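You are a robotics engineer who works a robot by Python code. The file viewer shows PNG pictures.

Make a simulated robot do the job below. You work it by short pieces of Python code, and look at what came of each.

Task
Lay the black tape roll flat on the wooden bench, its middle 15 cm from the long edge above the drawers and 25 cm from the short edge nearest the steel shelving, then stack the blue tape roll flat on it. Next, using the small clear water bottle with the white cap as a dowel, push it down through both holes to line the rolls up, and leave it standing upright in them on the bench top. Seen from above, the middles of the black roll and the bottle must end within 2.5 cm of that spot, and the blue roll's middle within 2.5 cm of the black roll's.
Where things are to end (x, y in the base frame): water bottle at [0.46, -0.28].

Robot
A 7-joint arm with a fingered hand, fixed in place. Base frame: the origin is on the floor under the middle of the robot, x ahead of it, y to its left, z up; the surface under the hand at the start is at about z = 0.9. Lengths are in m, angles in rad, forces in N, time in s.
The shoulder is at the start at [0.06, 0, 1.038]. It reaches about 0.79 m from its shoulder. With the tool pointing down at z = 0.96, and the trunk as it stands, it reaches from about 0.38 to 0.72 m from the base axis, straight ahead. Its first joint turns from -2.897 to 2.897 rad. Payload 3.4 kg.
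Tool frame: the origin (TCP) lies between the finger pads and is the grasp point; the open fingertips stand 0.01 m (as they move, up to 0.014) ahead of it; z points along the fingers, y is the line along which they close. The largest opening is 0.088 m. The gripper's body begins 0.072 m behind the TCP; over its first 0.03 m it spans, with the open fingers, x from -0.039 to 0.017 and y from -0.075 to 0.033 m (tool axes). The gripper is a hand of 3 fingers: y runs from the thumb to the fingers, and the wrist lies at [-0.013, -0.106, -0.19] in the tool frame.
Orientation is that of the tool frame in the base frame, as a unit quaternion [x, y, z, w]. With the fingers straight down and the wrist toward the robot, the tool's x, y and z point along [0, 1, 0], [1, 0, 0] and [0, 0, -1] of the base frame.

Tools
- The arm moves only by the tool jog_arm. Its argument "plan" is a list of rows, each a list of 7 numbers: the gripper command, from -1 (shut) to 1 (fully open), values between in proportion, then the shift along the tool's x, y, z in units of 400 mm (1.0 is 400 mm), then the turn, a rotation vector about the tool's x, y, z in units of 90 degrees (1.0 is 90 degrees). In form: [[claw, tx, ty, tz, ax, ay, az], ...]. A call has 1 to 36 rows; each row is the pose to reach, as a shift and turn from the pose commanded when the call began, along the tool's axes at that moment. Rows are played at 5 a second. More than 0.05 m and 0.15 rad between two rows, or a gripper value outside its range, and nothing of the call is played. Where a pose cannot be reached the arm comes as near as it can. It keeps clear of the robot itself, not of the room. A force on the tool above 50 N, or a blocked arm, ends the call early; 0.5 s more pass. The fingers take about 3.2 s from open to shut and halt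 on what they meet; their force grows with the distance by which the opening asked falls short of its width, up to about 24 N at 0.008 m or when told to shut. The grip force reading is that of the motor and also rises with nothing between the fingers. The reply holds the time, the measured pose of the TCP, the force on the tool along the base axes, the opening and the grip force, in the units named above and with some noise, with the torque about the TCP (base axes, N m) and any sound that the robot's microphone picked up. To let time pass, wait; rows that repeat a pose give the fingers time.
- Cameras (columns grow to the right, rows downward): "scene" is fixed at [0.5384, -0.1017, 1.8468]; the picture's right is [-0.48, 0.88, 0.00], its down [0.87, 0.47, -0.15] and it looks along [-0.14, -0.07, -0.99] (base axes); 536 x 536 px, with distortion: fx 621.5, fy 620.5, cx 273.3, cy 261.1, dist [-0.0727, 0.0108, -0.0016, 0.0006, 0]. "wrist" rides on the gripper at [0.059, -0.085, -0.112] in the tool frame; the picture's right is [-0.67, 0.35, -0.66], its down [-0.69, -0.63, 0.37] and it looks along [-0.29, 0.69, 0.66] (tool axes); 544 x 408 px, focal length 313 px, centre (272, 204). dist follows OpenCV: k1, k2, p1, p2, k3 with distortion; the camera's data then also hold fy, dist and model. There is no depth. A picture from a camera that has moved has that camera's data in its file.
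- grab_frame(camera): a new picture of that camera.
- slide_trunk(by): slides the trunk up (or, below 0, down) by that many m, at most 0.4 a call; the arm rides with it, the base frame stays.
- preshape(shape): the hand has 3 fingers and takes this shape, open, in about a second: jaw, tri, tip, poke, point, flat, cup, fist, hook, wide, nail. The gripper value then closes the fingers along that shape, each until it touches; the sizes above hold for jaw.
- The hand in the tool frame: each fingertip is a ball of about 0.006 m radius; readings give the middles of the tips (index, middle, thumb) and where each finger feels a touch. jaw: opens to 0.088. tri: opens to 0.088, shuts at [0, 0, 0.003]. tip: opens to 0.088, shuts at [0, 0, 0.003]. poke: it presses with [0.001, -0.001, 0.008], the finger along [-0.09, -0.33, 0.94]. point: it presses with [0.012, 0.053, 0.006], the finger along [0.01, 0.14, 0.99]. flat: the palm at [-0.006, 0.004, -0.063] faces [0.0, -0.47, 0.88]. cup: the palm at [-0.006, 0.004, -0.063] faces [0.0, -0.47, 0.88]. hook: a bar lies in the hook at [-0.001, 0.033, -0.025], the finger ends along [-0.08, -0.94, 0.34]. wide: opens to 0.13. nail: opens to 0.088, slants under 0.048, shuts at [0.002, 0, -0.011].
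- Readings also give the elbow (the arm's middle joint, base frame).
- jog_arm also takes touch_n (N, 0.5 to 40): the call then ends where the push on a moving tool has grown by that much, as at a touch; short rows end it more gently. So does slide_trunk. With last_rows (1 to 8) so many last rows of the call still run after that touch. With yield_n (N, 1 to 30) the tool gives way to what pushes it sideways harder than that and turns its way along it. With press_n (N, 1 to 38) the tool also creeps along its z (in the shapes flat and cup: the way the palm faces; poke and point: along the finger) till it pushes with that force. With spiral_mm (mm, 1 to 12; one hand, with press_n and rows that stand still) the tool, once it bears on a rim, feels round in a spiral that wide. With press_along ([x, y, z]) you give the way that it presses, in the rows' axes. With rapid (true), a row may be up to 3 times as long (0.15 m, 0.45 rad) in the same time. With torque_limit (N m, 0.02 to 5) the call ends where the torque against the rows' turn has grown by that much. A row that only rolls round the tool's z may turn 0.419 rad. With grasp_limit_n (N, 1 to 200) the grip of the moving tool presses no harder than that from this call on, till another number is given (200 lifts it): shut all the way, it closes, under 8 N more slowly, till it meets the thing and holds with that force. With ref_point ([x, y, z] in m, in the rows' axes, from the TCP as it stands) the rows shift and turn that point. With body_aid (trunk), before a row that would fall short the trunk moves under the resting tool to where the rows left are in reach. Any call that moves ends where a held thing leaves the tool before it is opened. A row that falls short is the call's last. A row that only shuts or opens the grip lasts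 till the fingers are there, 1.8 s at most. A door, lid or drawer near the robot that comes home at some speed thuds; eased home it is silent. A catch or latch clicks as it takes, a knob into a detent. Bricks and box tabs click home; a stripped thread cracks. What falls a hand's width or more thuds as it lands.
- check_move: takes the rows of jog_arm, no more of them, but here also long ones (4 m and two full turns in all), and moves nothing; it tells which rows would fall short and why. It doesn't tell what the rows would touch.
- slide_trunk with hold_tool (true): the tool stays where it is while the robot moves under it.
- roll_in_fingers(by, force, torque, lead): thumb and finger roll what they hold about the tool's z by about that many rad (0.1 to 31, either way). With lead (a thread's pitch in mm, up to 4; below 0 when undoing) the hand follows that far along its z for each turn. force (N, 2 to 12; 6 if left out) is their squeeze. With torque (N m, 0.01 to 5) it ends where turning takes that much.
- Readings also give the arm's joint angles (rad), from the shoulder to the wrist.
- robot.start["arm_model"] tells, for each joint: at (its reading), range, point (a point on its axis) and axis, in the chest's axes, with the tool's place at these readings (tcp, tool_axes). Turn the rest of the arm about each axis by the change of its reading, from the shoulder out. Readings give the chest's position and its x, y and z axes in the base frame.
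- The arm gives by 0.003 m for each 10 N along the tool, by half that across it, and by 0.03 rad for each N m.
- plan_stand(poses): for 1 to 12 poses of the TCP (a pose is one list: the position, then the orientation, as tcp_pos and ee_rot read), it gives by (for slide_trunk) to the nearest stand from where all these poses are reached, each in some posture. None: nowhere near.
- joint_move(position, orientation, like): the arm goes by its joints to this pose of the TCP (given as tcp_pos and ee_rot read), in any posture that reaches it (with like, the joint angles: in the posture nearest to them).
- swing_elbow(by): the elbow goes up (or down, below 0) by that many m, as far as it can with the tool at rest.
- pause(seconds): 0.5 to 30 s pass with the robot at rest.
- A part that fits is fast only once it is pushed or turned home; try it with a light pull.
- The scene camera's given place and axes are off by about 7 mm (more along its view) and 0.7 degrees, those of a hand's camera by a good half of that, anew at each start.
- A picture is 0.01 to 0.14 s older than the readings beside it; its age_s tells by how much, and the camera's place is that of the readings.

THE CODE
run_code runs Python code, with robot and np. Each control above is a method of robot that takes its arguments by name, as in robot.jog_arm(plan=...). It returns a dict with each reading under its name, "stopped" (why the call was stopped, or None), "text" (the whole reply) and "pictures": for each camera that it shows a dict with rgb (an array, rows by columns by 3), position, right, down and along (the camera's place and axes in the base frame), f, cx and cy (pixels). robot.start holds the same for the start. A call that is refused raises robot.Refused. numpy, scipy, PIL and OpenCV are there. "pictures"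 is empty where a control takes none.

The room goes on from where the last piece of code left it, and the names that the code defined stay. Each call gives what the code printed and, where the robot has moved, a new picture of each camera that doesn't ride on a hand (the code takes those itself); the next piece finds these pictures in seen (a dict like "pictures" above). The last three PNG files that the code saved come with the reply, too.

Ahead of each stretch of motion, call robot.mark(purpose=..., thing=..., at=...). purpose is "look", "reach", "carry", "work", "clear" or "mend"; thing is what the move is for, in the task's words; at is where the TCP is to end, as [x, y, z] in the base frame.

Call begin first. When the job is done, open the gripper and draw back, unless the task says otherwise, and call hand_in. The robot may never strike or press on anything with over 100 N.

Request:
begin()

```text
The code runs in /workdir/runs/start0.
t: 0.0
tcp_pos: [0.3566, -0.1933, 1.2089]
ee_rot: [0.707, 0.707, 0.0, 0.001]
ft_force: [0.2, 1.0, 0.0]
ft_torque: [-0.01, 0.03, -0.02]
gripper_width: 0.0875
gripper_force: 0.1
shape: jaw
fingertips: [[0.0045, 0.049, 0.0016], [-0.0097, 0.0496, 0.0032], [-0.0004, -0.05, 0.0015]]
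joint angles: [0.686, -0.188, -0.11, 1.55, 0.44, 1.323, -0.808]
elbow: [0.0425, 0.0063, 1.2998]
trunk travel left (down, up): [-0.511, 0.079]
chest position: [-0.0003, 0.0009, 1.0373]
chest axes: [[1.0, 0.0002, 0.0007], [-0.0002, 1.0, -0.0003], [-0.0007, 0.0003, 1.0]]
at 0 s; pictures: scene
```

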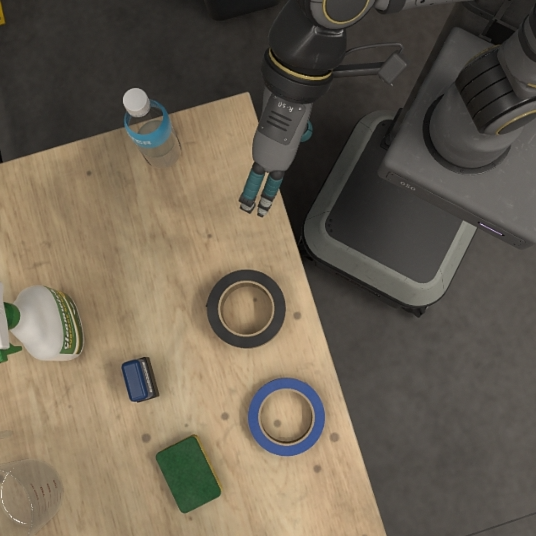

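```python
import cv2, json
from PIL import Image
s=robot.start
for k,v in s.items():
    if k!='pictures': print(k,':',v)
for c,p in s['pictures'].items():
    print(c,{k:v for k,v in p.items() if k!='rgb'})
w=robot.grab_frame(camera='wrist')
print({k:v for k,v in w.items() if k!='pictures'})
pw=w['pictures']['wrist']
print({k:v for k,v in pw.items() if k!='rgb'})
Image.fromarray(pw['rgb']).resize((1088,816),Image.LANCZOS).save('w0.png')
ps=s['pictures']['scene']
Image.fromarray(ps['rgb']).resize((1340,1340),Image.LANCZOS).save('s0.png')
```

```text
stopped : None
text : t: 0.0
tcp_pos: [0.3566, -0.1933, 1.2089]
ee_rot: [0.707, 0.707, 0.0, 0.001]
ft_force: [0.2, 1.0, 0.0]
ft_torque: [-0.01, 0.03, -0.02]
gripper_width: 0.0875
gripper_force: 0.1
shape: jaw
fingertips: [[0.0045, 0.049, 0.0016], [-0.0097, 0.0496, 0.0032], [-0.0004, -0.05, 0.0015]]
joint angles: [0.686, -0.188, -0.11, 1.55, 0.44, 1.323, -0.808]
elbow: [0.0425, 0.0063, 1.2998]
trunk travel left (down, up): [-0.511, 0.079]
chest position: [-0.0003, 0.0009, 1.0373]
chest axes: [[1.0, 0.0002, 0.0007], [-0.0002, 1.0, -0.0003], [-0.0007, 0.0003, 1.0]]
t : 0.0
tcp_pos : [0.3566, -0.1933, 1.2089]
ee_rot : [0.707, 0.707, 0.0, 0.001]
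ft_force : [0.2, 1.0, 0.0]
ft_torque : [-0.01, 0.03, -0.02]
gripper_width : 0.0875
gripper_force : 0.1
shape : jaw
fingertips : [[0.0045, 0.049, 0.0016], [-0.0097, 0.0496, 0.0032], [-0.0004, -0.05, 0.0015]]
joint angles : [0.686, -0.188, -0.11, 1.55, 0.44, 1.323, -0.808]
elbow : [0.0425, 0.0063, 1.2998]
trunk travel left (down, up) : [-0.511, 0.079]
chest position : [-0.0003, 0.0009, 1.0373]
chest axes : [[1.0, 0.0002, 0.0007], [-0.0002, 1.0, -0.0003], [-0.0007, 0.0003, 1.0]]
arm_model : {'at': [0.68626, -0.18919, -0.1103, 1.55073, 0.43982, 1.32279, -0.80879], 'range': [[-2.86234, 2.86234], [-1.46608, 2.05949], [-2.56563, 2.56563], [0.03491, 2.56563], [-2.86234, 2.86234], [-2.00713, 2.00713], [-3.00197, 3.00197]], 'point': [[0.0606, -0.0003, -0.1532], [0.0607, -0.0003, 0.0003], [0.0494, 0.009, 0.077], [0.0465, 0.0066, 0.2625], [0.1089, -0.0586, 0.3164], [0.253, -0.2067, 0.36], [0.2951, -0.2067, 0.304]], 'axis': [[-0.0007, 0.0003, -1.0], [0.6337, 0.7736, -0.0002], [-0.1449, 0.1189, 0.9823], [0.7135, 0.7004, 0.0204], [0.6825, -0.7013, 0.206], [0.578, 0.6904, 0.4351], [0.6012, 0.0003, -0.7991]], 'slides': [False, False, False, False, False, False, False], 'tcp': [0.3588, -0.194, 0.1701], 'tool_axes': [[-0.0001, 1.0, 0.0003], [1.0, 0.0001, -0.0008], [-0.0008, 0.0003, -1.0]]}
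scene {'position': array([ 0.5384, -0.1017,  1.8468]), 'right': array([-0.4752,  0.8799,  0.    ]), 'down': array([ 0.8694,  0.4696, -0.1539]), 'along': array([-0.1354, -0.0731, -0.9881]), 'f': 621.5, 'cx': 273.3, 'cy': 261.1, 'fy': 620.5, 'dist': array([-0.0727,  0.0108, -0.0016,  0.0006,  0.    ]), 'model': 'radial', 'age_s': 0.048}
wrist {'position': array([ 0.2724, -0.1341,  1.3206]), 'right': array([ 0.3489, -0.6701,  0.6552]), 'down': array([-0.6295, -0.6855, -0.366 ]), 'along': array([ 0.6943, -0.2847, -0.6609]), 'f': 312.6, 'cx': 272.0, 'cy': 204.0, 'age_s': 0.044}
{'stopped': None, 'text': 'taken', 'taken': ''}
{'position': array([ 0.2724, -0.1341,  1.3206]), 'right': array([ 0.3489, -0.6701,  0.6552]), 'down': array([-0.6295, -0.6855, -0.366 ]), 'along': array([ 0.6943, -0.2847, -0.6609]), 'f': 312.6, 'cx': 272.0, 'cy': 204.0, 'age_s': 0.044}
at 0 s; pictures: w0.png, s0.png
```

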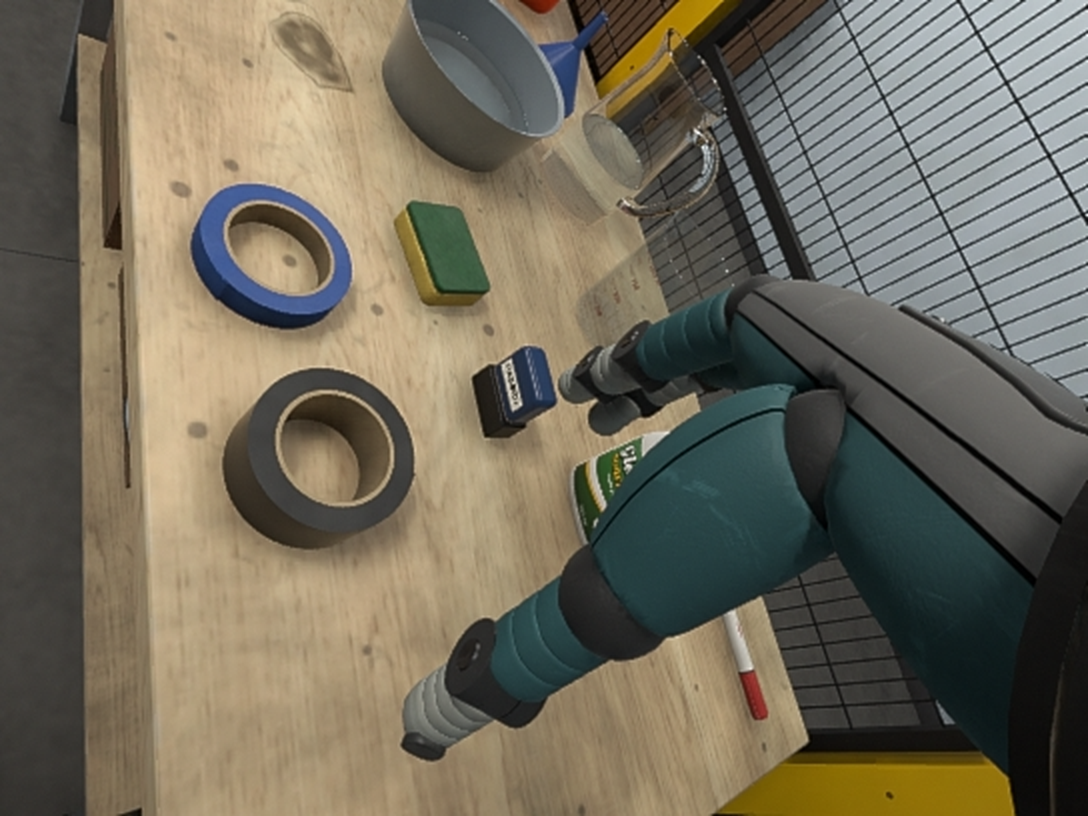

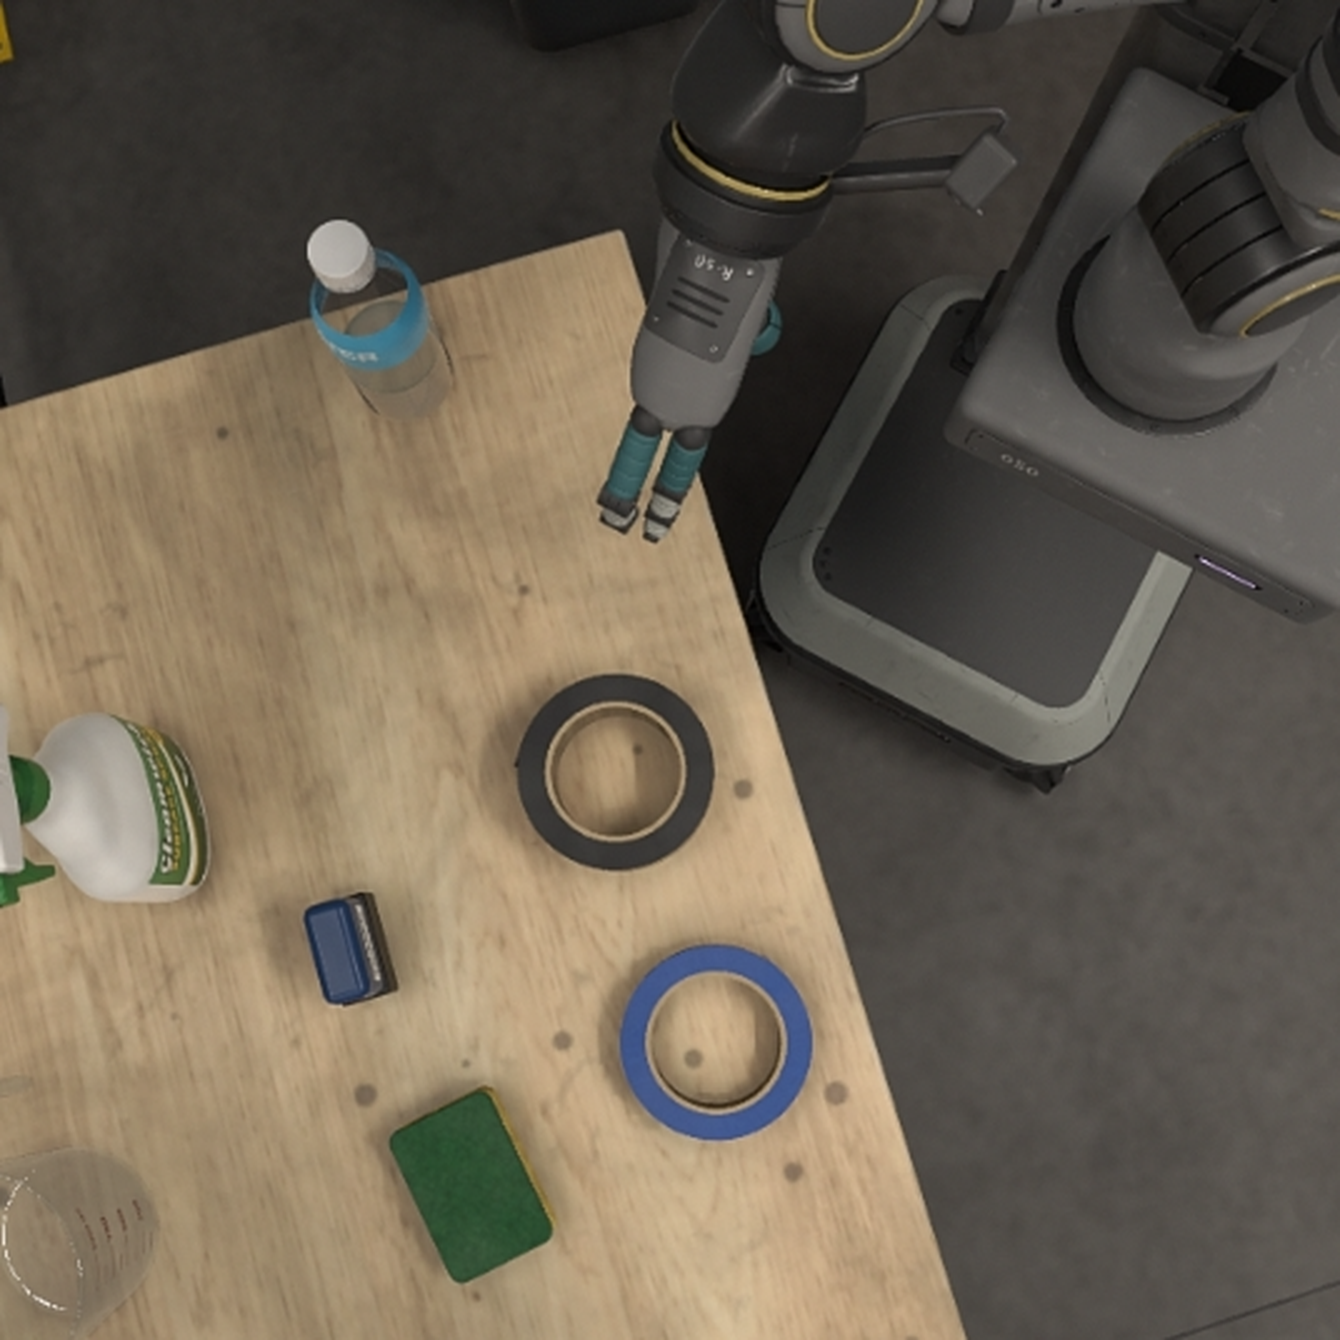

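```python
from scipy.spatial.transform import Rotation as R, Slerp
from scipy.optimize import least_squares
def camR(p): return np.array([p['right'],p['down'],p['along']],float)
def K(p): return np.array([[p['f'],0,p['cx']],[0,p.get('fy',p['f']),p['cy']],[0,0,1.]])
def D(p): return np.array(p.get('dist',np.zeros(5)),float)
def proj(p,X):
    X=np.atleast_2d(np.array(X,float)); Xc=(X-p['position'])@camR(p).T
    uv,_=cv2.projectPoints(Xc,np.zeros(3),np.zeros(3),K(p),D(p)); return uv[:,0]
def ray(p,uv):
    uv=np.array(uv,float).reshape(-1,1,2)
    n=cv2.undistortPoints(uv,K(p),D(p))[:,0]
    d=np.c_[n,np.ones(len(n))]@camR(p); return d/np.linalg.norm(d,axis=1,keepdims=True)
def onz(p,uv,z):
    d=ray(p,uv); t=(z-p['position'][2])/d[:,2]; return p['position']+d*t[:,None]
def avg(cam,n=6):
    a=[robot.grab_frame(camera=cam)['pictures'][cam] for _ in range(n)]
    p=dict(a[-1]); p['rgb']=np.mean([x['rgb'].astype(float) for x in a],0).round().astype(np.uint8); return p
def crop(p,x0,y0,x1,y1,sc,name,pts=None,grid=10):
    im=cv2.resize(p['rgb'][y0:y1,x0:x1],None,fx=sc,fy=sc,interpolation=cv2.INTER_CUBIC).copy()
    if grid:
        for x in range((x0//grid+1)*grid,x1,grid):
            X=int((x-x0+.5)*sc); cv2.line(im,(X,0),(X,8),(255,0,0),1); cv2.putText(im,str(x),(X-12,20),0,.35,(255,0,0),1)
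        for y in range((y0//grid+1)*grid,y1,grid):
            Y=int((y-y0+.5)*sc); cv2.line(im,(0,Y),(8,Y),(255,0,0),1); cv2.putText(im,str(y),(10,Y+4),0,.35,(255,0,0),1)
    if pts is not None:
        for u,v in pts: cv2.circle(im,(int((u-x0+.5)*sc),int((v-y0+.5)*sc)),1,(0,255,0),-1)
    Image.fromarray(im).save(name)
S0=avg('scene');W0=avg('wrist')
crop(S0,105,75,205,180,10,'a.png')
crop(S0,195,255,340,470,5,'b.png')
crop(W0,80,80,230,290,5,'c.png')
for n,uv in dict(corner=(249,92),e1=(0,163),e2=(385,535),bl=(245.7,308.3),blue=(286.2,416.4),bot=(162,149)).items(): print(n,onz(S0,uv,0.9))
```

```text
corner [[ 0.18344722 -0.3381281   0.9       ]]
e1 [[ 0.47712836 -0.63400506  0.9       ]]
e2 [[0.68951884 0.16603789 0.9       ]]
bl [[ 0.49287389 -0.17410069  0.9       ]]
blue [[ 0.60622785 -0.0432014   0.9       ]]
bot [[ 0.33372525 -0.41383881  0.9       ]]
at 0 s; pictures: a.png, b.png, c.png
```

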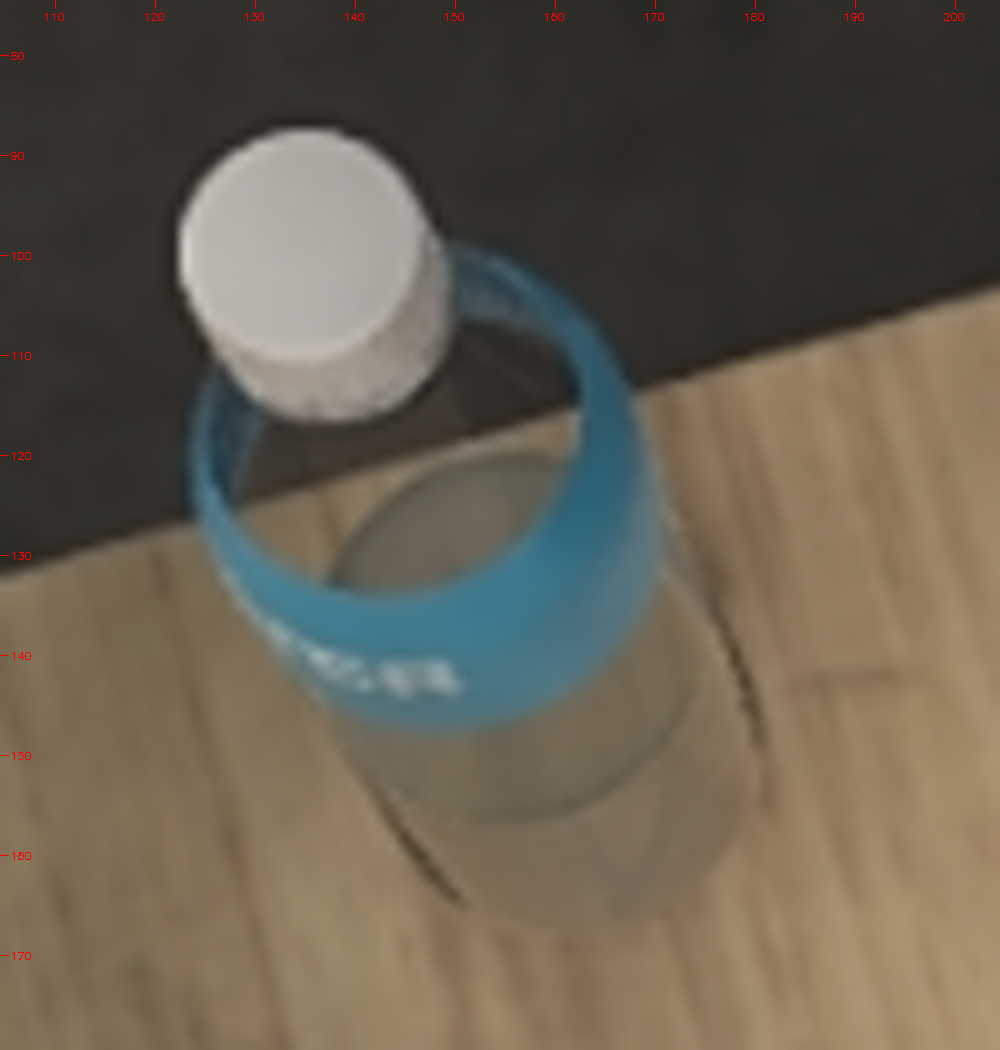

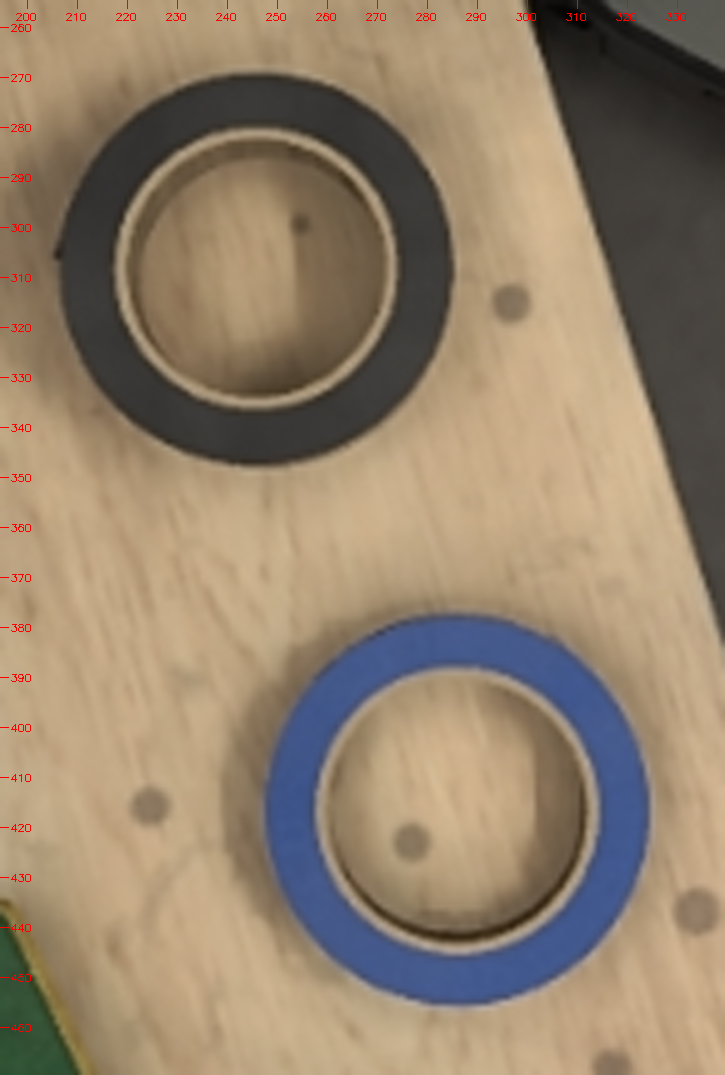

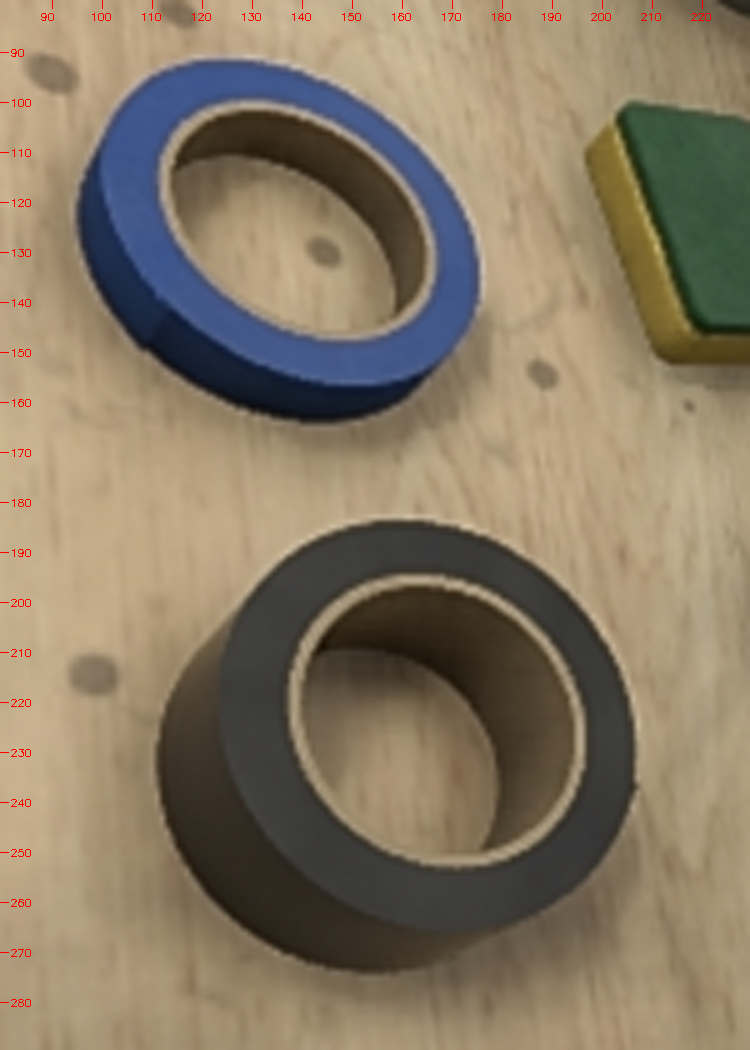

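```python
from scipy.ndimage import map_coordinates, gaussian_filter
def blob(p,uv,r=6):
    g=p['rgb'].astype(float).mean(2); u,v=uv
    for _ in range(4):
        yy,xx=np.mgrid[int(v)-r-2:int(v)+r+3,int(u)-r-2:int(u)+r+3]
        d=np.hypot(xx-u,yy-v); G=g[yy,xx]; bg=np.median(G[(d>r-1)&(d<r+1.5)])
        w=np.clip(bg-G-0.35*(bg-G[d<r].min()),0,None)*(d<r)
        u,v=(w*xx).sum()/w.sum(),(w*yy).sum()/w.sum()
    return np.array([u,v])
pairs=[((297,315),(98.3,214.5),6,7),((277,423),(144.4,130),6,6),((224.6,415.8),(188,154.3),6,6),((334,436.8),(90,94.3),7,8),((317,468.3),(115.3,82),6,6),((146,437.6),(244,164.5),7,6),((209,235.6),(183,325),4,5),((186,425),(217.5,160.7),3,3)]
KS=np.array([blob(S0,a,ra) for a,b,ra,rb in pairs]);KW=np.array([blob(W0,b,rb) for a,b,ra,rb in pairs])
def tri(ps,uvs):
    A=np.zeros((3,3));b=np.zeros(3)
    for p,uv in zip(ps,uvs):
        d=ray(p,uv)[0];M=np.eye(3)-np.outer(d,d);A+=M;b+=M@p['position']
    X=np.linalg.solve(A,b);return X,[np.linalg.norm(np.cross(X-p['position'],ray(p,uv)[0])) for p,uv in zip(ps,uvs)]
np.set_printoptions(precision=4,suppress=True,linewidth=150)
for a,b in zip(KS,KW): print(a,b,*tri([S0,W0],[a,b]))
def toolR(r): return R.from_quat(r['ee_rot']).as_matrix()
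tips=np.array(s['fingertips'])@toolR(s).T+s['tcp_pos']
crop(S0,225,160,300,230,12,'a.png',proj(S0,tips))
crop(W0,180,150,380,400,4,'b.png',proj(W0,tips))
```

```text
[296.4567 315.0913] [ 98.8519 214.8356] [ 0.4658 -0.1049  0.9015] [np.float64(0.003833898439361239), np.float64(0.003833898439361245)]
[276.7949 423.1646] [144.6216 129.7115] [ 0.6222 -0.0547  0.9008] [np.float64(0.0038955520529540552), np.float64(0.0038955520529540435)]
[224.5987 415.8951] [188.0557 154.4117] [ 0.6494 -0.1282  0.9012] [np.float64(0.003801878680875468), np.float64(0.003801878680875392)]
[333.741  436.9113] [90.1412 94.377 ] [0.6006 0.0296 0.8983] [np.float64(0.004081516946342652), np.float64(0.00408151694634259)]
[316.9023 468.3296] [115.1593  82.1542] [0.6529 0.0289 0.8983] [np.float64(0.004125397087171846), np.float64(0.004125397087171928)]
[145.5469 437.5839] [243.8926 164.5554] [ 0.7332 -0.216   0.9024] [np.float64(0.003716724913069284), np.float64(0.003716724913069309)]
[209.0206 235.4905] [183.1579 324.8161] [ 0.4203 -0.2807  0.9076] [np.float64(0.003504479689985781), np.float64(0.003504479689985702)]
[185.8866 425.0624] [217.3518 160.702 ] [ 0.6885 -0.1723  0.9019] [np.float64(0.0037648674907526393), np.float64(0.00376486749075267)]
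at 0 s; pictures: a.png, b.png
```

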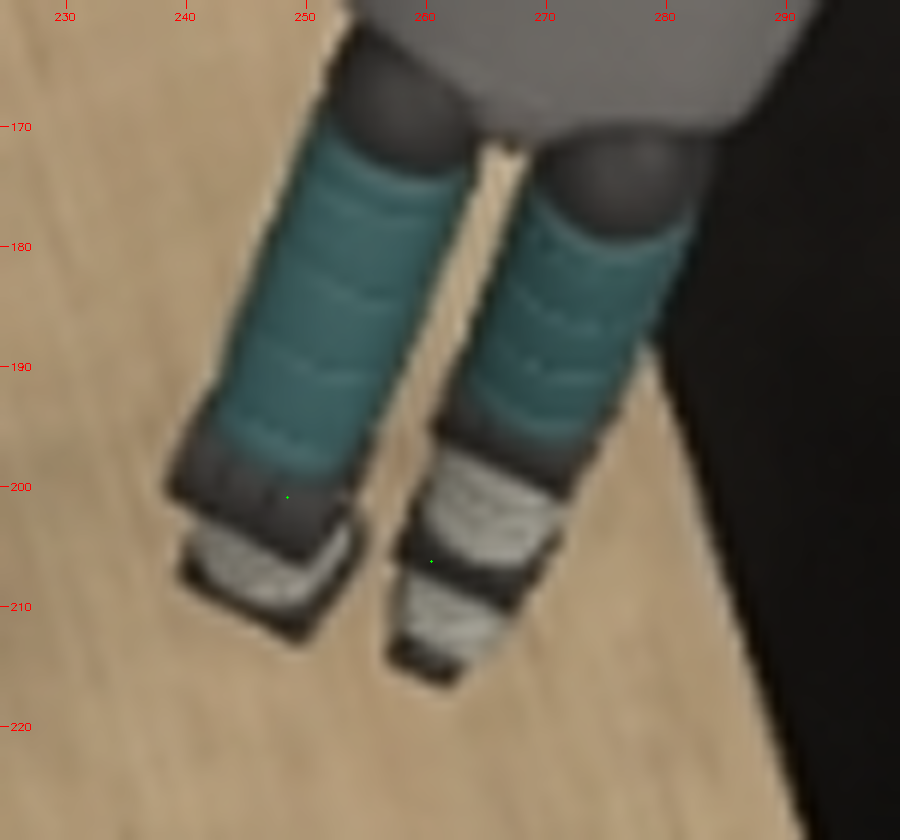

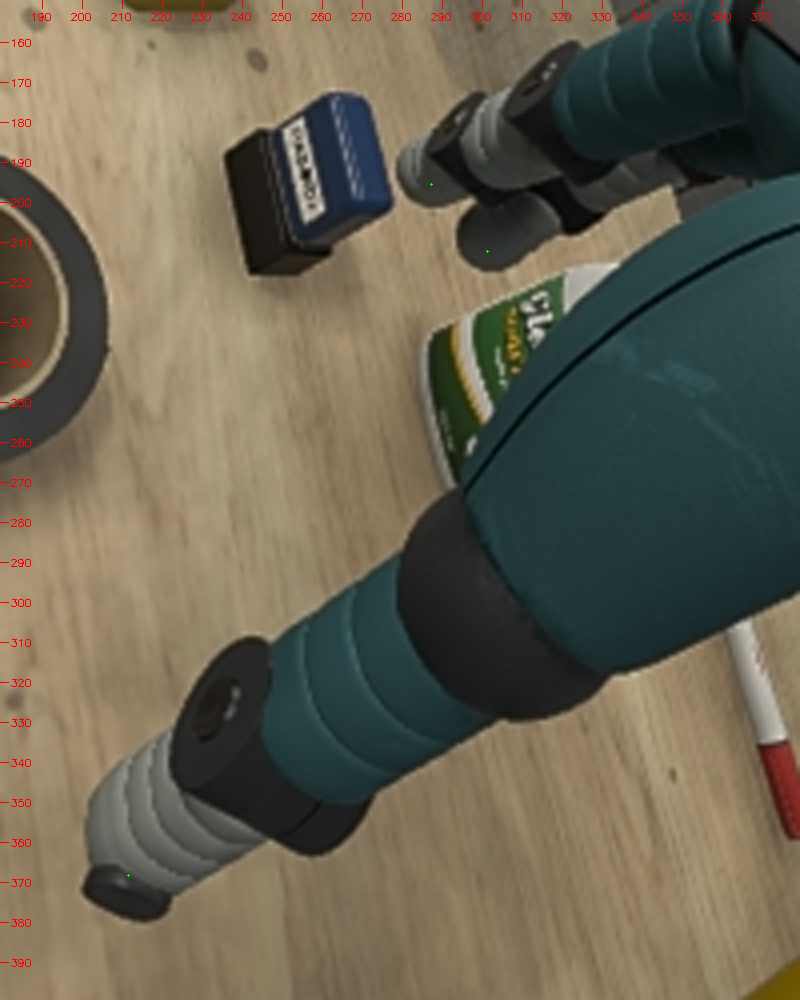

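```python
def circ(c,r,z,th): return np.c_[c[0]+r*np.cos(th),c[1]+r*np.sin(th),np.full(len(th),z)]
def edges(p,c,r,z,th,sign,chan=lambda a:a[...,0],win=3.0,thr=8):
    g=chan(p['rgb'].astype(float)); u=proj(p,circ(c,r,z,th)); u2=proj(p,circ(c,r,z,th+1e-3)); uo=proj(p,circ(c,r+1e-3,z,th))
    t=u2-u; n=np.c_[t[:,1],-t[:,0]]; n/=np.linalg.norm(n,axis=1,keepdims=True); n*=np.sign((n*(uo-u)).sum(1))[:,None]
    ss=np.arange(-win,win+.01,.1); out=[]
    for a,b in zip(u,n):
        q=a+ss[:,None]*b
        if q.min()<2 or q[:,0].max()>g.shape[1]-3 or q[:,1].max()>g.shape[0]-3: continue
        v=map_coordinates(g,[q[:,1],q[:,0]],order=3); d=gaussian_filter(np.gradient(v,.1)*sign,3); i=d.argmax()
        if d[i]>thr and 2<i<len(ss)-3: out.append(q[i])
    return np.array(out)
def fitc(P):
    f=least_squares(lambda x:np.hypot(P[:,0]-x[0],P[:,1]-x[1])-x[2],[*P[:,:2].mean(0),.05],loss='soft_l1',f_scale=3e-4);return f.x,f.fun.std()
th=np.linspace(0,2*np.pi,48,endpoint=False)
def ring(p,pts,z,sign,th=th,**k):
    x,_=fitc(onz(p,pts,z))
    for _ in range(2):
        e=edges(p,x,x[2],z,th,sign,**k); x,sd=fitc(onz(p,e,z))
    return e,x,sd
E={}
for key,p,pts,z,sg in [('S_k_out',S0,[(206.5,308),(285.3,308),(246,269),(246,347.5)],.948,1),('S_k_core',S0,[(217.6,308),(274,308),(246,280),(246,336.4)],.948,-1),
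  ('S_b_out',S0,[(247.7,416),(324.6,416),(286,377.3),(286,455.5)],.924,1),('S_b_core',S0,[(257.7,416),(314.5,416),(286,387.7),(286,445.4)],.924,-1),
  ('W_k_core',W0,[(137.4,220),(197,227),(163,194.3),(171,253),(146,241)],.948,-1),('W_b_core',W0,[(111.6,116),(167,131),(130,99.6),(149,147.6),(122,137)],.924,-1)]:
    e,x,sd=ring(p,pts,z,sg,win=2);E[key]=e;print(key,x,sd,len(e))
near=np.linspace(np.radians(105),np.radians(235),20)
e,x,sd=ring(W0,[(111,232),(120,257),(135,270),(155,274),(116,214)],.9,1,th=near,win=2);E['W_k_bot']=e;print(x,sd,len(e))
near=np.linspace(np.radians(130),np.radians(260),20)
e,x,sd=ring(W0,[(95,122),(101,140),(120,157.5),(143,164),(158,160.5)],.9,1,th=near,win=2);E['W_b_bot']=e;print(x,sd,len(e))
far=np.linspace(np.radians(-80),np.radians(70),24)
e,x,sd=ring(W0,[(160,183.3),(190,194),(207,230),(198,255),(135,192.5)],.948,1,th=far,win=2);E['W_k_out']=e;print(x,sd,len(e))
far=np.linspace(np.radians(-60),np.radians(90),24)
e,x,sd=ring(W0,[(125,91.3),(155,101),(176,134),(171,149),(105,98)],.924,1,th=far,win=2);E['W_b_out']=e;print(x,sd,len(e))
crop(W0,80,80,230,290,5,'c.png',np.vstack([v for k,v in E.items() if k[0]=='W']))
```

```text
S_k_out [ 0.4948 -0.1704  0.0572] 0.0002811583245767696 48
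S_k_core [ 0.4947 -0.1706  0.0408] 0.00015304794661758536 48
S_b_out [ 0.6045 -0.0451  0.056 ] 0.0002824826077215231 48
S_b_core [ 0.6048 -0.0449  0.0411] 0.00014619550602528882 48
W_k_core [ 0.4966 -0.1775  0.041 ] 0.00016519479857913686 48
W_b_core [ 0.6068 -0.0523  0.041 ] 0.00019148741462499247 48
[ 0.4968 -0.1779  0.0575] 0.0001472165114459791 20
[ 0.6064 -0.0524  0.0557] 0.00029511590385061115 20
[ 0.4961 -0.1776  0.0574] 0.00023833512532773091 24
[ 0.6067 -0.0526  0.0556] 0.00021819826712334006 24
at 0 s; pictures: c.png
```

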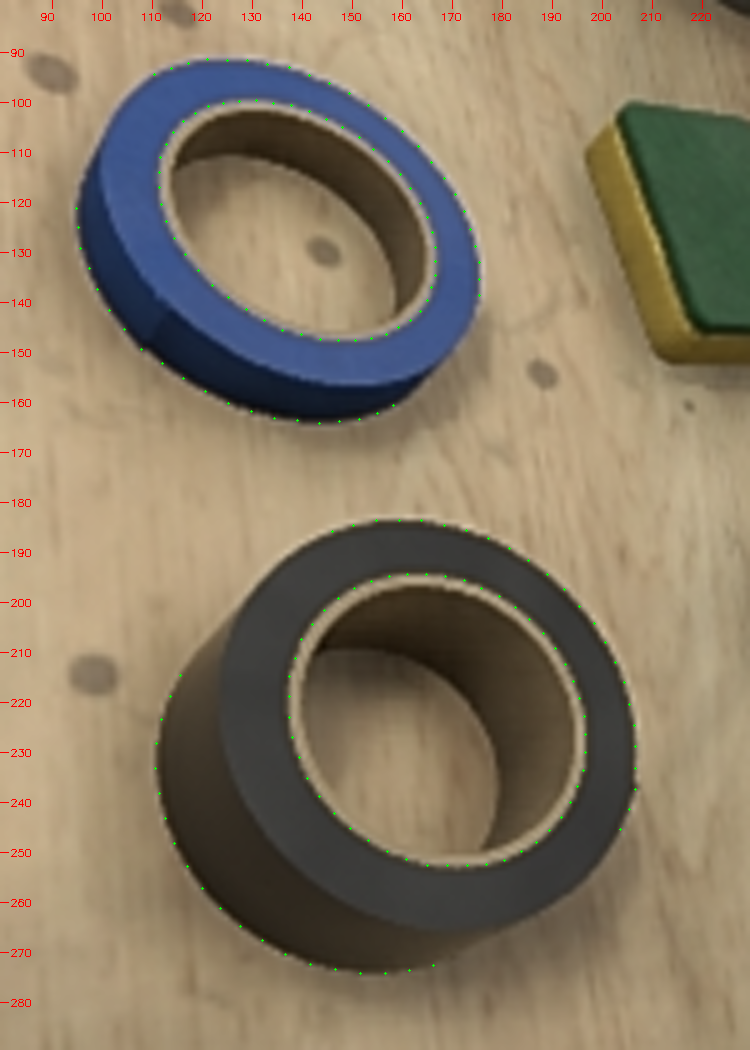

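```python
def corr(p,x):
    # x: offset (camera axes), rotation (camera axes)
    q=dict(p); C=camR(p); u,_,vt=np.linalg.svd(C); C=u@vt
    q['position']=np.array(p['position'])+x[:3]@C; C2=R.from_rotvec(x[3:6]).as_matrix().T@C
    q['right'],q['down'],q['along']=C2; return q
def cres(p,e,c,r,z):
    P=onz(p,e,z); return np.hypot(P[:,0]-c[0],P[:,1]-c[1])-r
tipW=np.array([(287,193),(302.5,208.7),(213.5,362)])
def res0(x):
    S=corr(S0,x[:6]);W=corr(W0,x[6:12]);zt=x[12];k=x[13:18];b=x[18:23]
    r=[x[:3]/[.004,.004,.007],x[3:6]/.007,x[6:9]/.0025,x[9:12]/.004,[(zt-.9)/.005]]
    r.append((proj(W,onz(S,KS,zt))-KW).ravel()/.4)
    for n,o in (('k',k),('b',b)):
        for cam,p in (('S',S),('W',W)):
            r.append(cres(p,E[f'{cam}_{n}_out'],o,o[2],zt+o[4])/.0008); r.append(cres(p,E[f'{cam}_{n}_core'],o,o[3],zt+o[4])/.0006)
        r.append(cres(W,E[f'W_{n}_bot'],o,o[2],zt)/.0008)
    r.append((proj(W,tips)-tipW).ravel()/np.array([2,2,2,2,5,5]))
    return np.concatenate(r)
f=least_squares(res0,np.r_[np.zeros(12),.9,.496,-.175,.057,.041,.048,.606,-.05,.056,.041,.024],x_scale=.01)
X0=f.x; sd=np.sqrt(np.diag(np.linalg.inv(f.jac.T@f.jac)))
print(X0,sd,f.cost,sep='\n')
S=corr(S0,X0[:6]);zt=X0[12]
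def line(p,a,b,sign,n=25,win=4):
    g=p['rgb'][...,0].astype(float);a=np.array(a,float);b=np.array(b,float);t=(b-a)/np.linalg.norm(b-a);nn=np.array([t[1],-t[0]]);ss=np.arange(-win,win,.1);o=[]
    for l in np.linspace(0,1,n):
        q=a+(b-a)*l+ss[:,None]*nn;v=map_coordinates(g,[q[:,1],q[:,0]],order=3);d=np.abs(gaussian_filter(np.gradient(v),3));o.append(q[d.argmax()])
    return np.array(o)
LS=np.vstack([line(S0,(4,162),(118,129),1),line(S0,(175,112),(243,93),1)]);LL=np.vstack([line(S0,(280,190),(383,528),1),line(S0,(250,97),(256,116),1,n=6)])
def spot(S,zt):
    out=[]
    for L in (LL,LS):
        P=onz(S,L,zt)[:,:2];m=P.mean(0);n=np.linalg.svd(P-m)[2][1];n*=np.sign(n@(np.array([.5,-.3])-m));out.append((n,n@m))
    A=np.array([o[0] for o in out]);b=np.array([o[1] for o in out]);return A,b
A,b=spot(S,zt);print(A,'corner',np.linalg.solve(A,b),'spot',np.linalg.solve(A,b+[.15,.25]),'given',A@[.46,-.28]-b)
# bottle
print('base',onz(S,(162.5,150),zt))
for z in (1.05,1.06,1.07,1.08,1.09,1.1): print(z,onz(S,(134.6,99),z),np.linalg.norm(np.diff(onz(S,[(122.4,99),(146.8,99)],z),axis=0)))
```

```text
[-0.0006  0.002   0.0026  0.006  -0.0053  0.0025 -0.0001  0.0022 -0.0007  0.0025 -0.0015  0.0034  0.9023  0.4941 -0.1769  0.0569  0.0407  0.0475
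  0.6036 -0.0524  0.0555  0.0408  0.0244]
[0.003  0.003  0.005  0.0035 0.0035 0.0035 0.0008 0.0009 0.0019 0.0029 0.0024 0.0027 0.0037 0.0023 0.0013 0.0005 0.0003 0.0006 0.0031 0.0016 0.0005
 0.0004 0.0004]
25.254238995425535
[[ 0.7056 -0.7086]
 [ 0.7083  0.7059]] corner [ 0.1819 -0.3458] spot [ 0.4649 -0.2756] given [0.1496 0.2434]
base [[ 0.3339 -0.4184  0.9023]]
1.05 [[ 0.321  -0.4393  1.05  ]] 0.03361043682715515
1.06 [[ 0.3238 -0.4351  1.06  ]] 0.033187085751076685
1.07 [[ 0.3265 -0.4308  1.07  ]] 0.03276373467499822
1.08 [[ 0.3293 -0.4266  1.08  ]] 0.03234038359891991
1.09 [[ 0.332  -0.4223  1.09  ]] 0.03191703252284144
1.1 [[ 0.3348 -0.418   1.1   ]] 0.031493681446762976
at 0 s; pictures: none, as the robot has not moved
```

```python
S1=avg('scene',16); S=corr(S1,X0[:6])
def px(X,Y): return (105+X/10-.5,75+Y/10-.5)
BP={'captop':[px(179,245),px(305,128),px(423,240),px(298,361),px(215,160),px(390,165),px(385,325)],
'capbot':[px(335,424),px(454,300),px(420,388),px(250,393)],
'labtop':[px(385,598),px(581,420),px(520,538),px(260,550),px(189,450),px(450,241),px(208,375)],
'labbot':[px(445,733),px(600,668),px(665,545),px(350,712)],
'water':[px(510,452),px(505,823),px(695,680),px(330,578),px(400,492),px(630,780),px(410,792)],
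'base':[px(590,938),px(465,903),px(765,760),px(700,895)]}
names=list(BP)
def rb(x):
    c=x[:2];r=[]
    for n,z,rad in zip(names,[*x[2:7],zt],[x[7],x[7],x[8]+.0003,x[8]+.0003,x[8]-.001,x[8]-.001]): r.append(cres(S,np.array(BP[n]),c,rad,z))
    return np.concatenate(r)*1000
f=least_squares(rb,[.334,-.419,1.097,1.08,1.03,.99,.95,.016,.029],x_scale=.01);print(f.x,f.fun.std());B=f.x
pts=np.vstack([proj(S,circ(B,rad,z,th)) for z,rad in zip([*B[2:7],zt],[B[7],B[7],B[8],B[8],B[8]-.001,B[8]])])
S2=dict(S);S2['rgb']=np.clip((S['rgb']/255.)**.6*300-30,0,255).astype(np.uint8)
crop(S2,105,75,205,180,10,'a.png',pts)
```

```text
[ 0.3367 -0.4152  1.1071  1.0862  1.0532  1.0031  0.9666  0.0157  0.028 ] 1.3858864110196045
at 0 s; pictures: a.png
```

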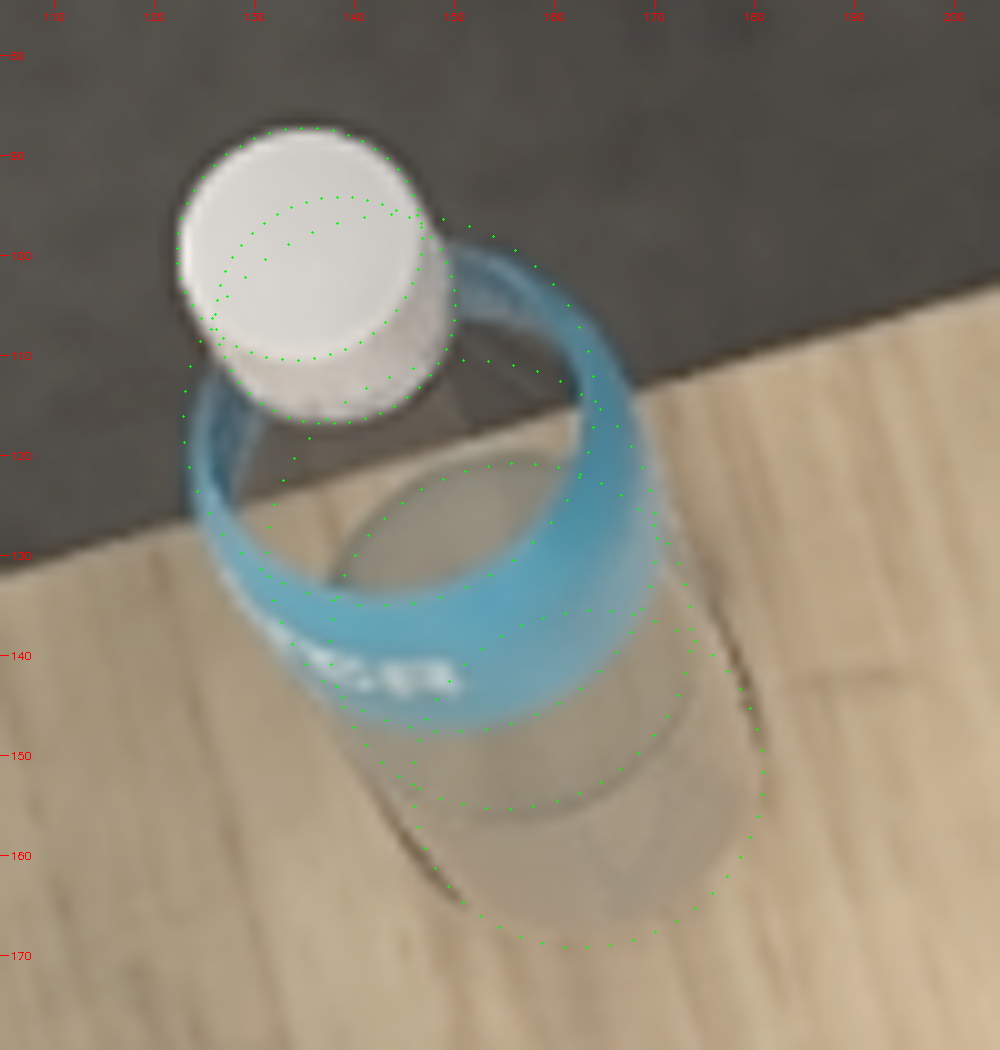

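```python
from scipy.interpolate import CubicSpline, PchipInterpolator
RD=np.array([[0,1,0],[1,0,0],[0,0,-1.]])
def Ry(deg): return R.from_euler('z',deg,degrees=True).as_matrix()@RD
def claw(w): return float(np.clip(w/.044-1,-1,1))
cur=robot.start; CL=1.0
def bez(P,n=200):
    P=np.array(P,float);t=np.linspace(0,1,n)[:,None,None];Q=np.repeat(P[None],n,0)
    while Q.shape[1]>1: Q=Q[:,:-1]*(1-t)+Q[:,1:]*t
    return Q[:,0]
def rows(ctrl,Rg=None,g=None,step=.04,nmin=2,gfrac=.7,rfrac=1.,start=None):
    st=start or cur
    p0=np.array(st['tcp_pos']);R0=toolR(st);Rg=R0 if Rg is None else Rg;g=CL if g is None else g
    C=bez([p0]+[np.array(c,float) for c in ctrl]);L=np.r_[0,np.cumsum(np.linalg.norm(np.diff(C,axis=0),axis=1))]
    rv=R.from_matrix(R0.T@Rg).as_rotvec()
    n=int(max(nmin,np.ceil(1.5*L[-1]/step),np.ceil(1.5*np.linalg.norm(rv)/.13/rfrac)));out=[]
    for i in range(1,n+1):
        u=i/n;e=u*u*(3-2*u);p=np.array([np.interp(e*L[-1],L,C[:,k]) for k in range(3)]);ur=min(1,u/rfrac);er=ur*ur*(3-2*ur)
        out.append([float(CL+(g-CL)*min(1,u/gfrac)),*(R0.T@(p-p0)/.4).tolist(),*(rv*er/(np.pi/2)).tolist()])
    return out
def run(plan,**k):
    global cur,CL
    cur=robot.jog_arm(plan=plan,**k);CL=plan[-1][0];print(cur['text']);print('--');return cur
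def q(Rm): return R.from_matrix(Rm).as_quat().tolist()
T=np.array([.462,-.278]);KC=X0[13:15];BC=X0[18:20]
def wall(c,yaw,z,r=.0475): return np.r_[c-r*Ry(yaw)[:2,1],z]
poses=[[*wall(KC,-20,.925),*q(Ry(-20))],[*wall(T,-20,.925),*q(Ry(-20))],[*wall(BC,-15,.915),*q(Ry(-15))],[*wall(T,-25,.965),*q(Ry(-25))],[.335,-.417,1.087,*q(Ry(-40))],[.335,-.417,1.19,*q(Ry(-40))],[*T,1.19,*q(Ry(-40))],[*T,1.087,*q(Ry(-40))]]
print(robot.plan_stand(poses=[[float(a) for a in p] for p in poses])['text'])
pk=wall(KC,-20,.99)
plan=rows([pk+[0,0,.12],pk],Ry(-20),claw(.046))
print(len(plan),robot.check_move(plan=plan)['text'])
```

```text
by: 0.0
10 every row is in reach
fingertips at the last pose, as now bent (base frame): [[0.498, -0.173, 0.987], [0.494, -0.186, 0.986], [0.404, -0.144, 0.988]]
at 0 s; pictures: scene
```

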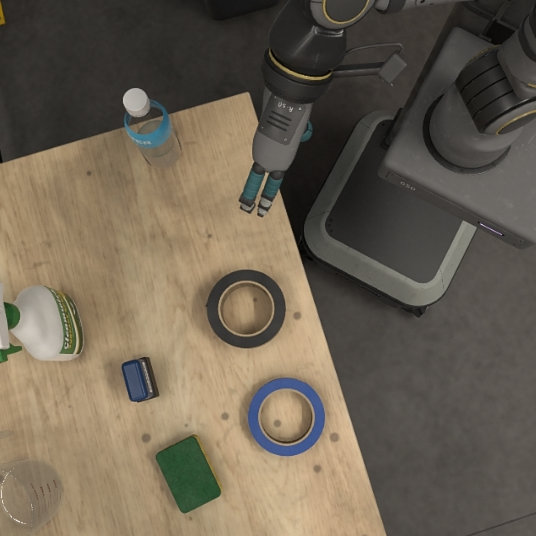

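```python
robot.mark(purpose='reach',thing='black tape roll',at=wall(KC,-20,.925).tolist())
run(plan)
W1=avg('wrist',4);r1=cur
Wc=corr(W1,X0[6:12])
tips1=np.array(cur['fingertips'])@toolR(cur).T+cur['tcp_pos']
crop(Wc,0,0,544,408,2,'a.png',np.vstack([proj(Wc,circ(KC,r,z,th)) for r,z in ((.057,zt+.0475),(.0407,zt+.0475),(.057,zt))]+[proj(Wc,tips1),proj(Wc,onz(S,KS,zt))]),grid=20)
```

```text
t: 2.5
tcp_pos: [0.4484, -0.1605, 0.9893]
ee_rot: [0.818, 0.575, -0.001, -0.001]
ft_force: [0.7, -0.5, -0.6]
ft_torque: [0.01, 0.02, 0.01]
gripper_width: 0.0452
gripper_force: 0.1
shape: jaw
fingertips: [[0.0044, 0.0287, 0.0027], [-0.0085, 0.0296, 0.003], [-0.0002, -0.0291, 0.0033]]
joint angles: [0.588, -0.024, 0.145, 2.096, 0.143, 0.433, -0.208]
elbow: [0.085, -0.0122, 1.2967]
joints allow a turn about the tool's z of: [0.0, 0.0]
trunk travel left (down, up): [-0.511, 0.079]
chest position: [-0.0001, 0.0009, 1.0373]
chest axes: [[1.0, 0.0, 0.0005], [0.0, 1.0, -0.0003], [-0.0005, 0.0003, 1.0]]
--
at 3 s; pictures: scene, a.png
```

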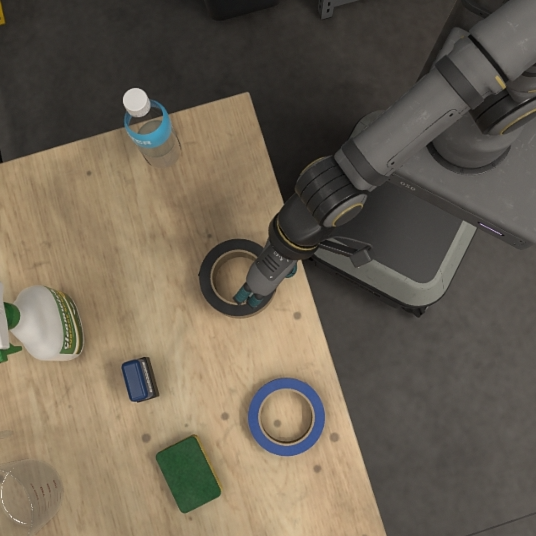

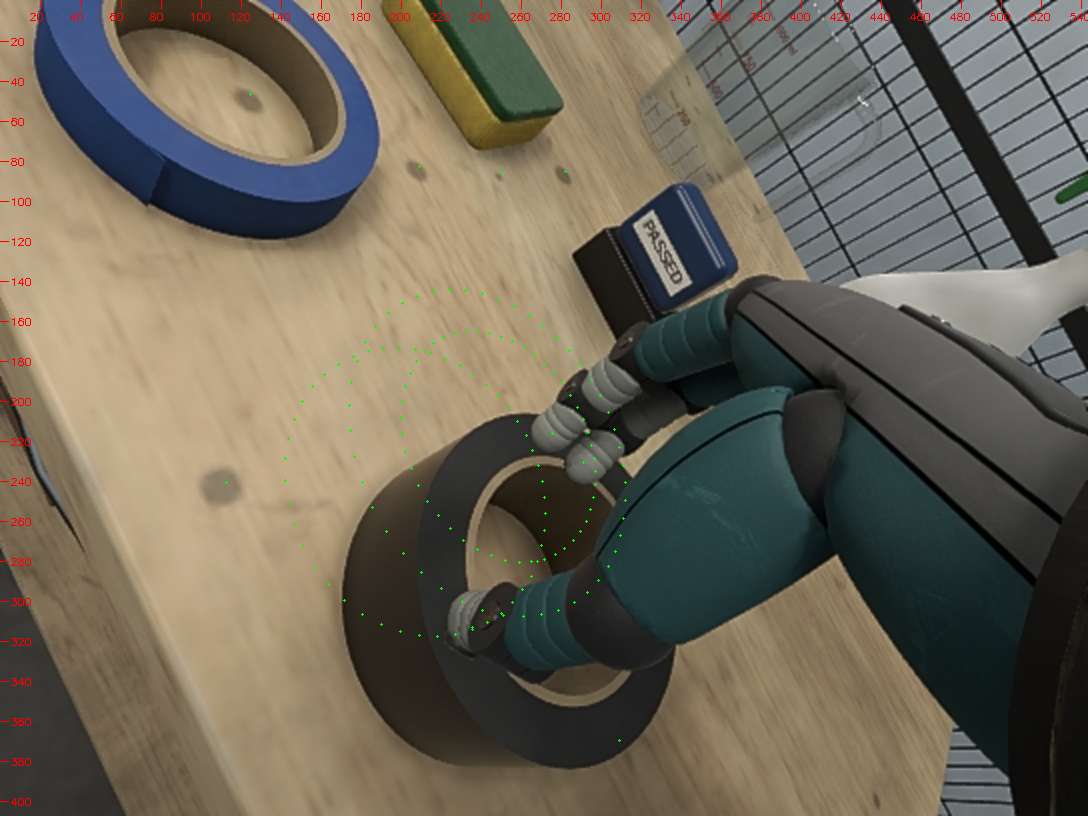

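```python
S1=avg('scene',6);Sc=corr(S1,X0[:6]);W1b=avg('wrist',4)
print('change',np.abs(W1b['rgb'].astype(int)-W1['rgb']).mean())
e,x,sd=ring(Sc,[(199.5,277),(277,277),(238,239),(238,316)],zt+.0475,1,win=3);print(x,sd,len(e))
e2,x2,sd=ring(Wc,[(232.5,278),(243,243),(265,228.5),(288,353),(312,345),(262,344)],zt+.0475,-1,win=3);print(x2,sd,len(e2))
crop(Sc,180,220,320,340,7,'a.png',e)
crop(Wc,150,180,370,400,4,'b.png',e2)
crop(Wc,0,0,300,270,4,'c.png')
```

```text
change 0.6990670655517108
[ 0.4596 -0.209   0.0569] 0.0008351677704189996 44
[ 0.4578 -0.2076  0.0402] 0.0004574389344996591 29
at 3 s; pictures: a.png, b.png, c.png
```

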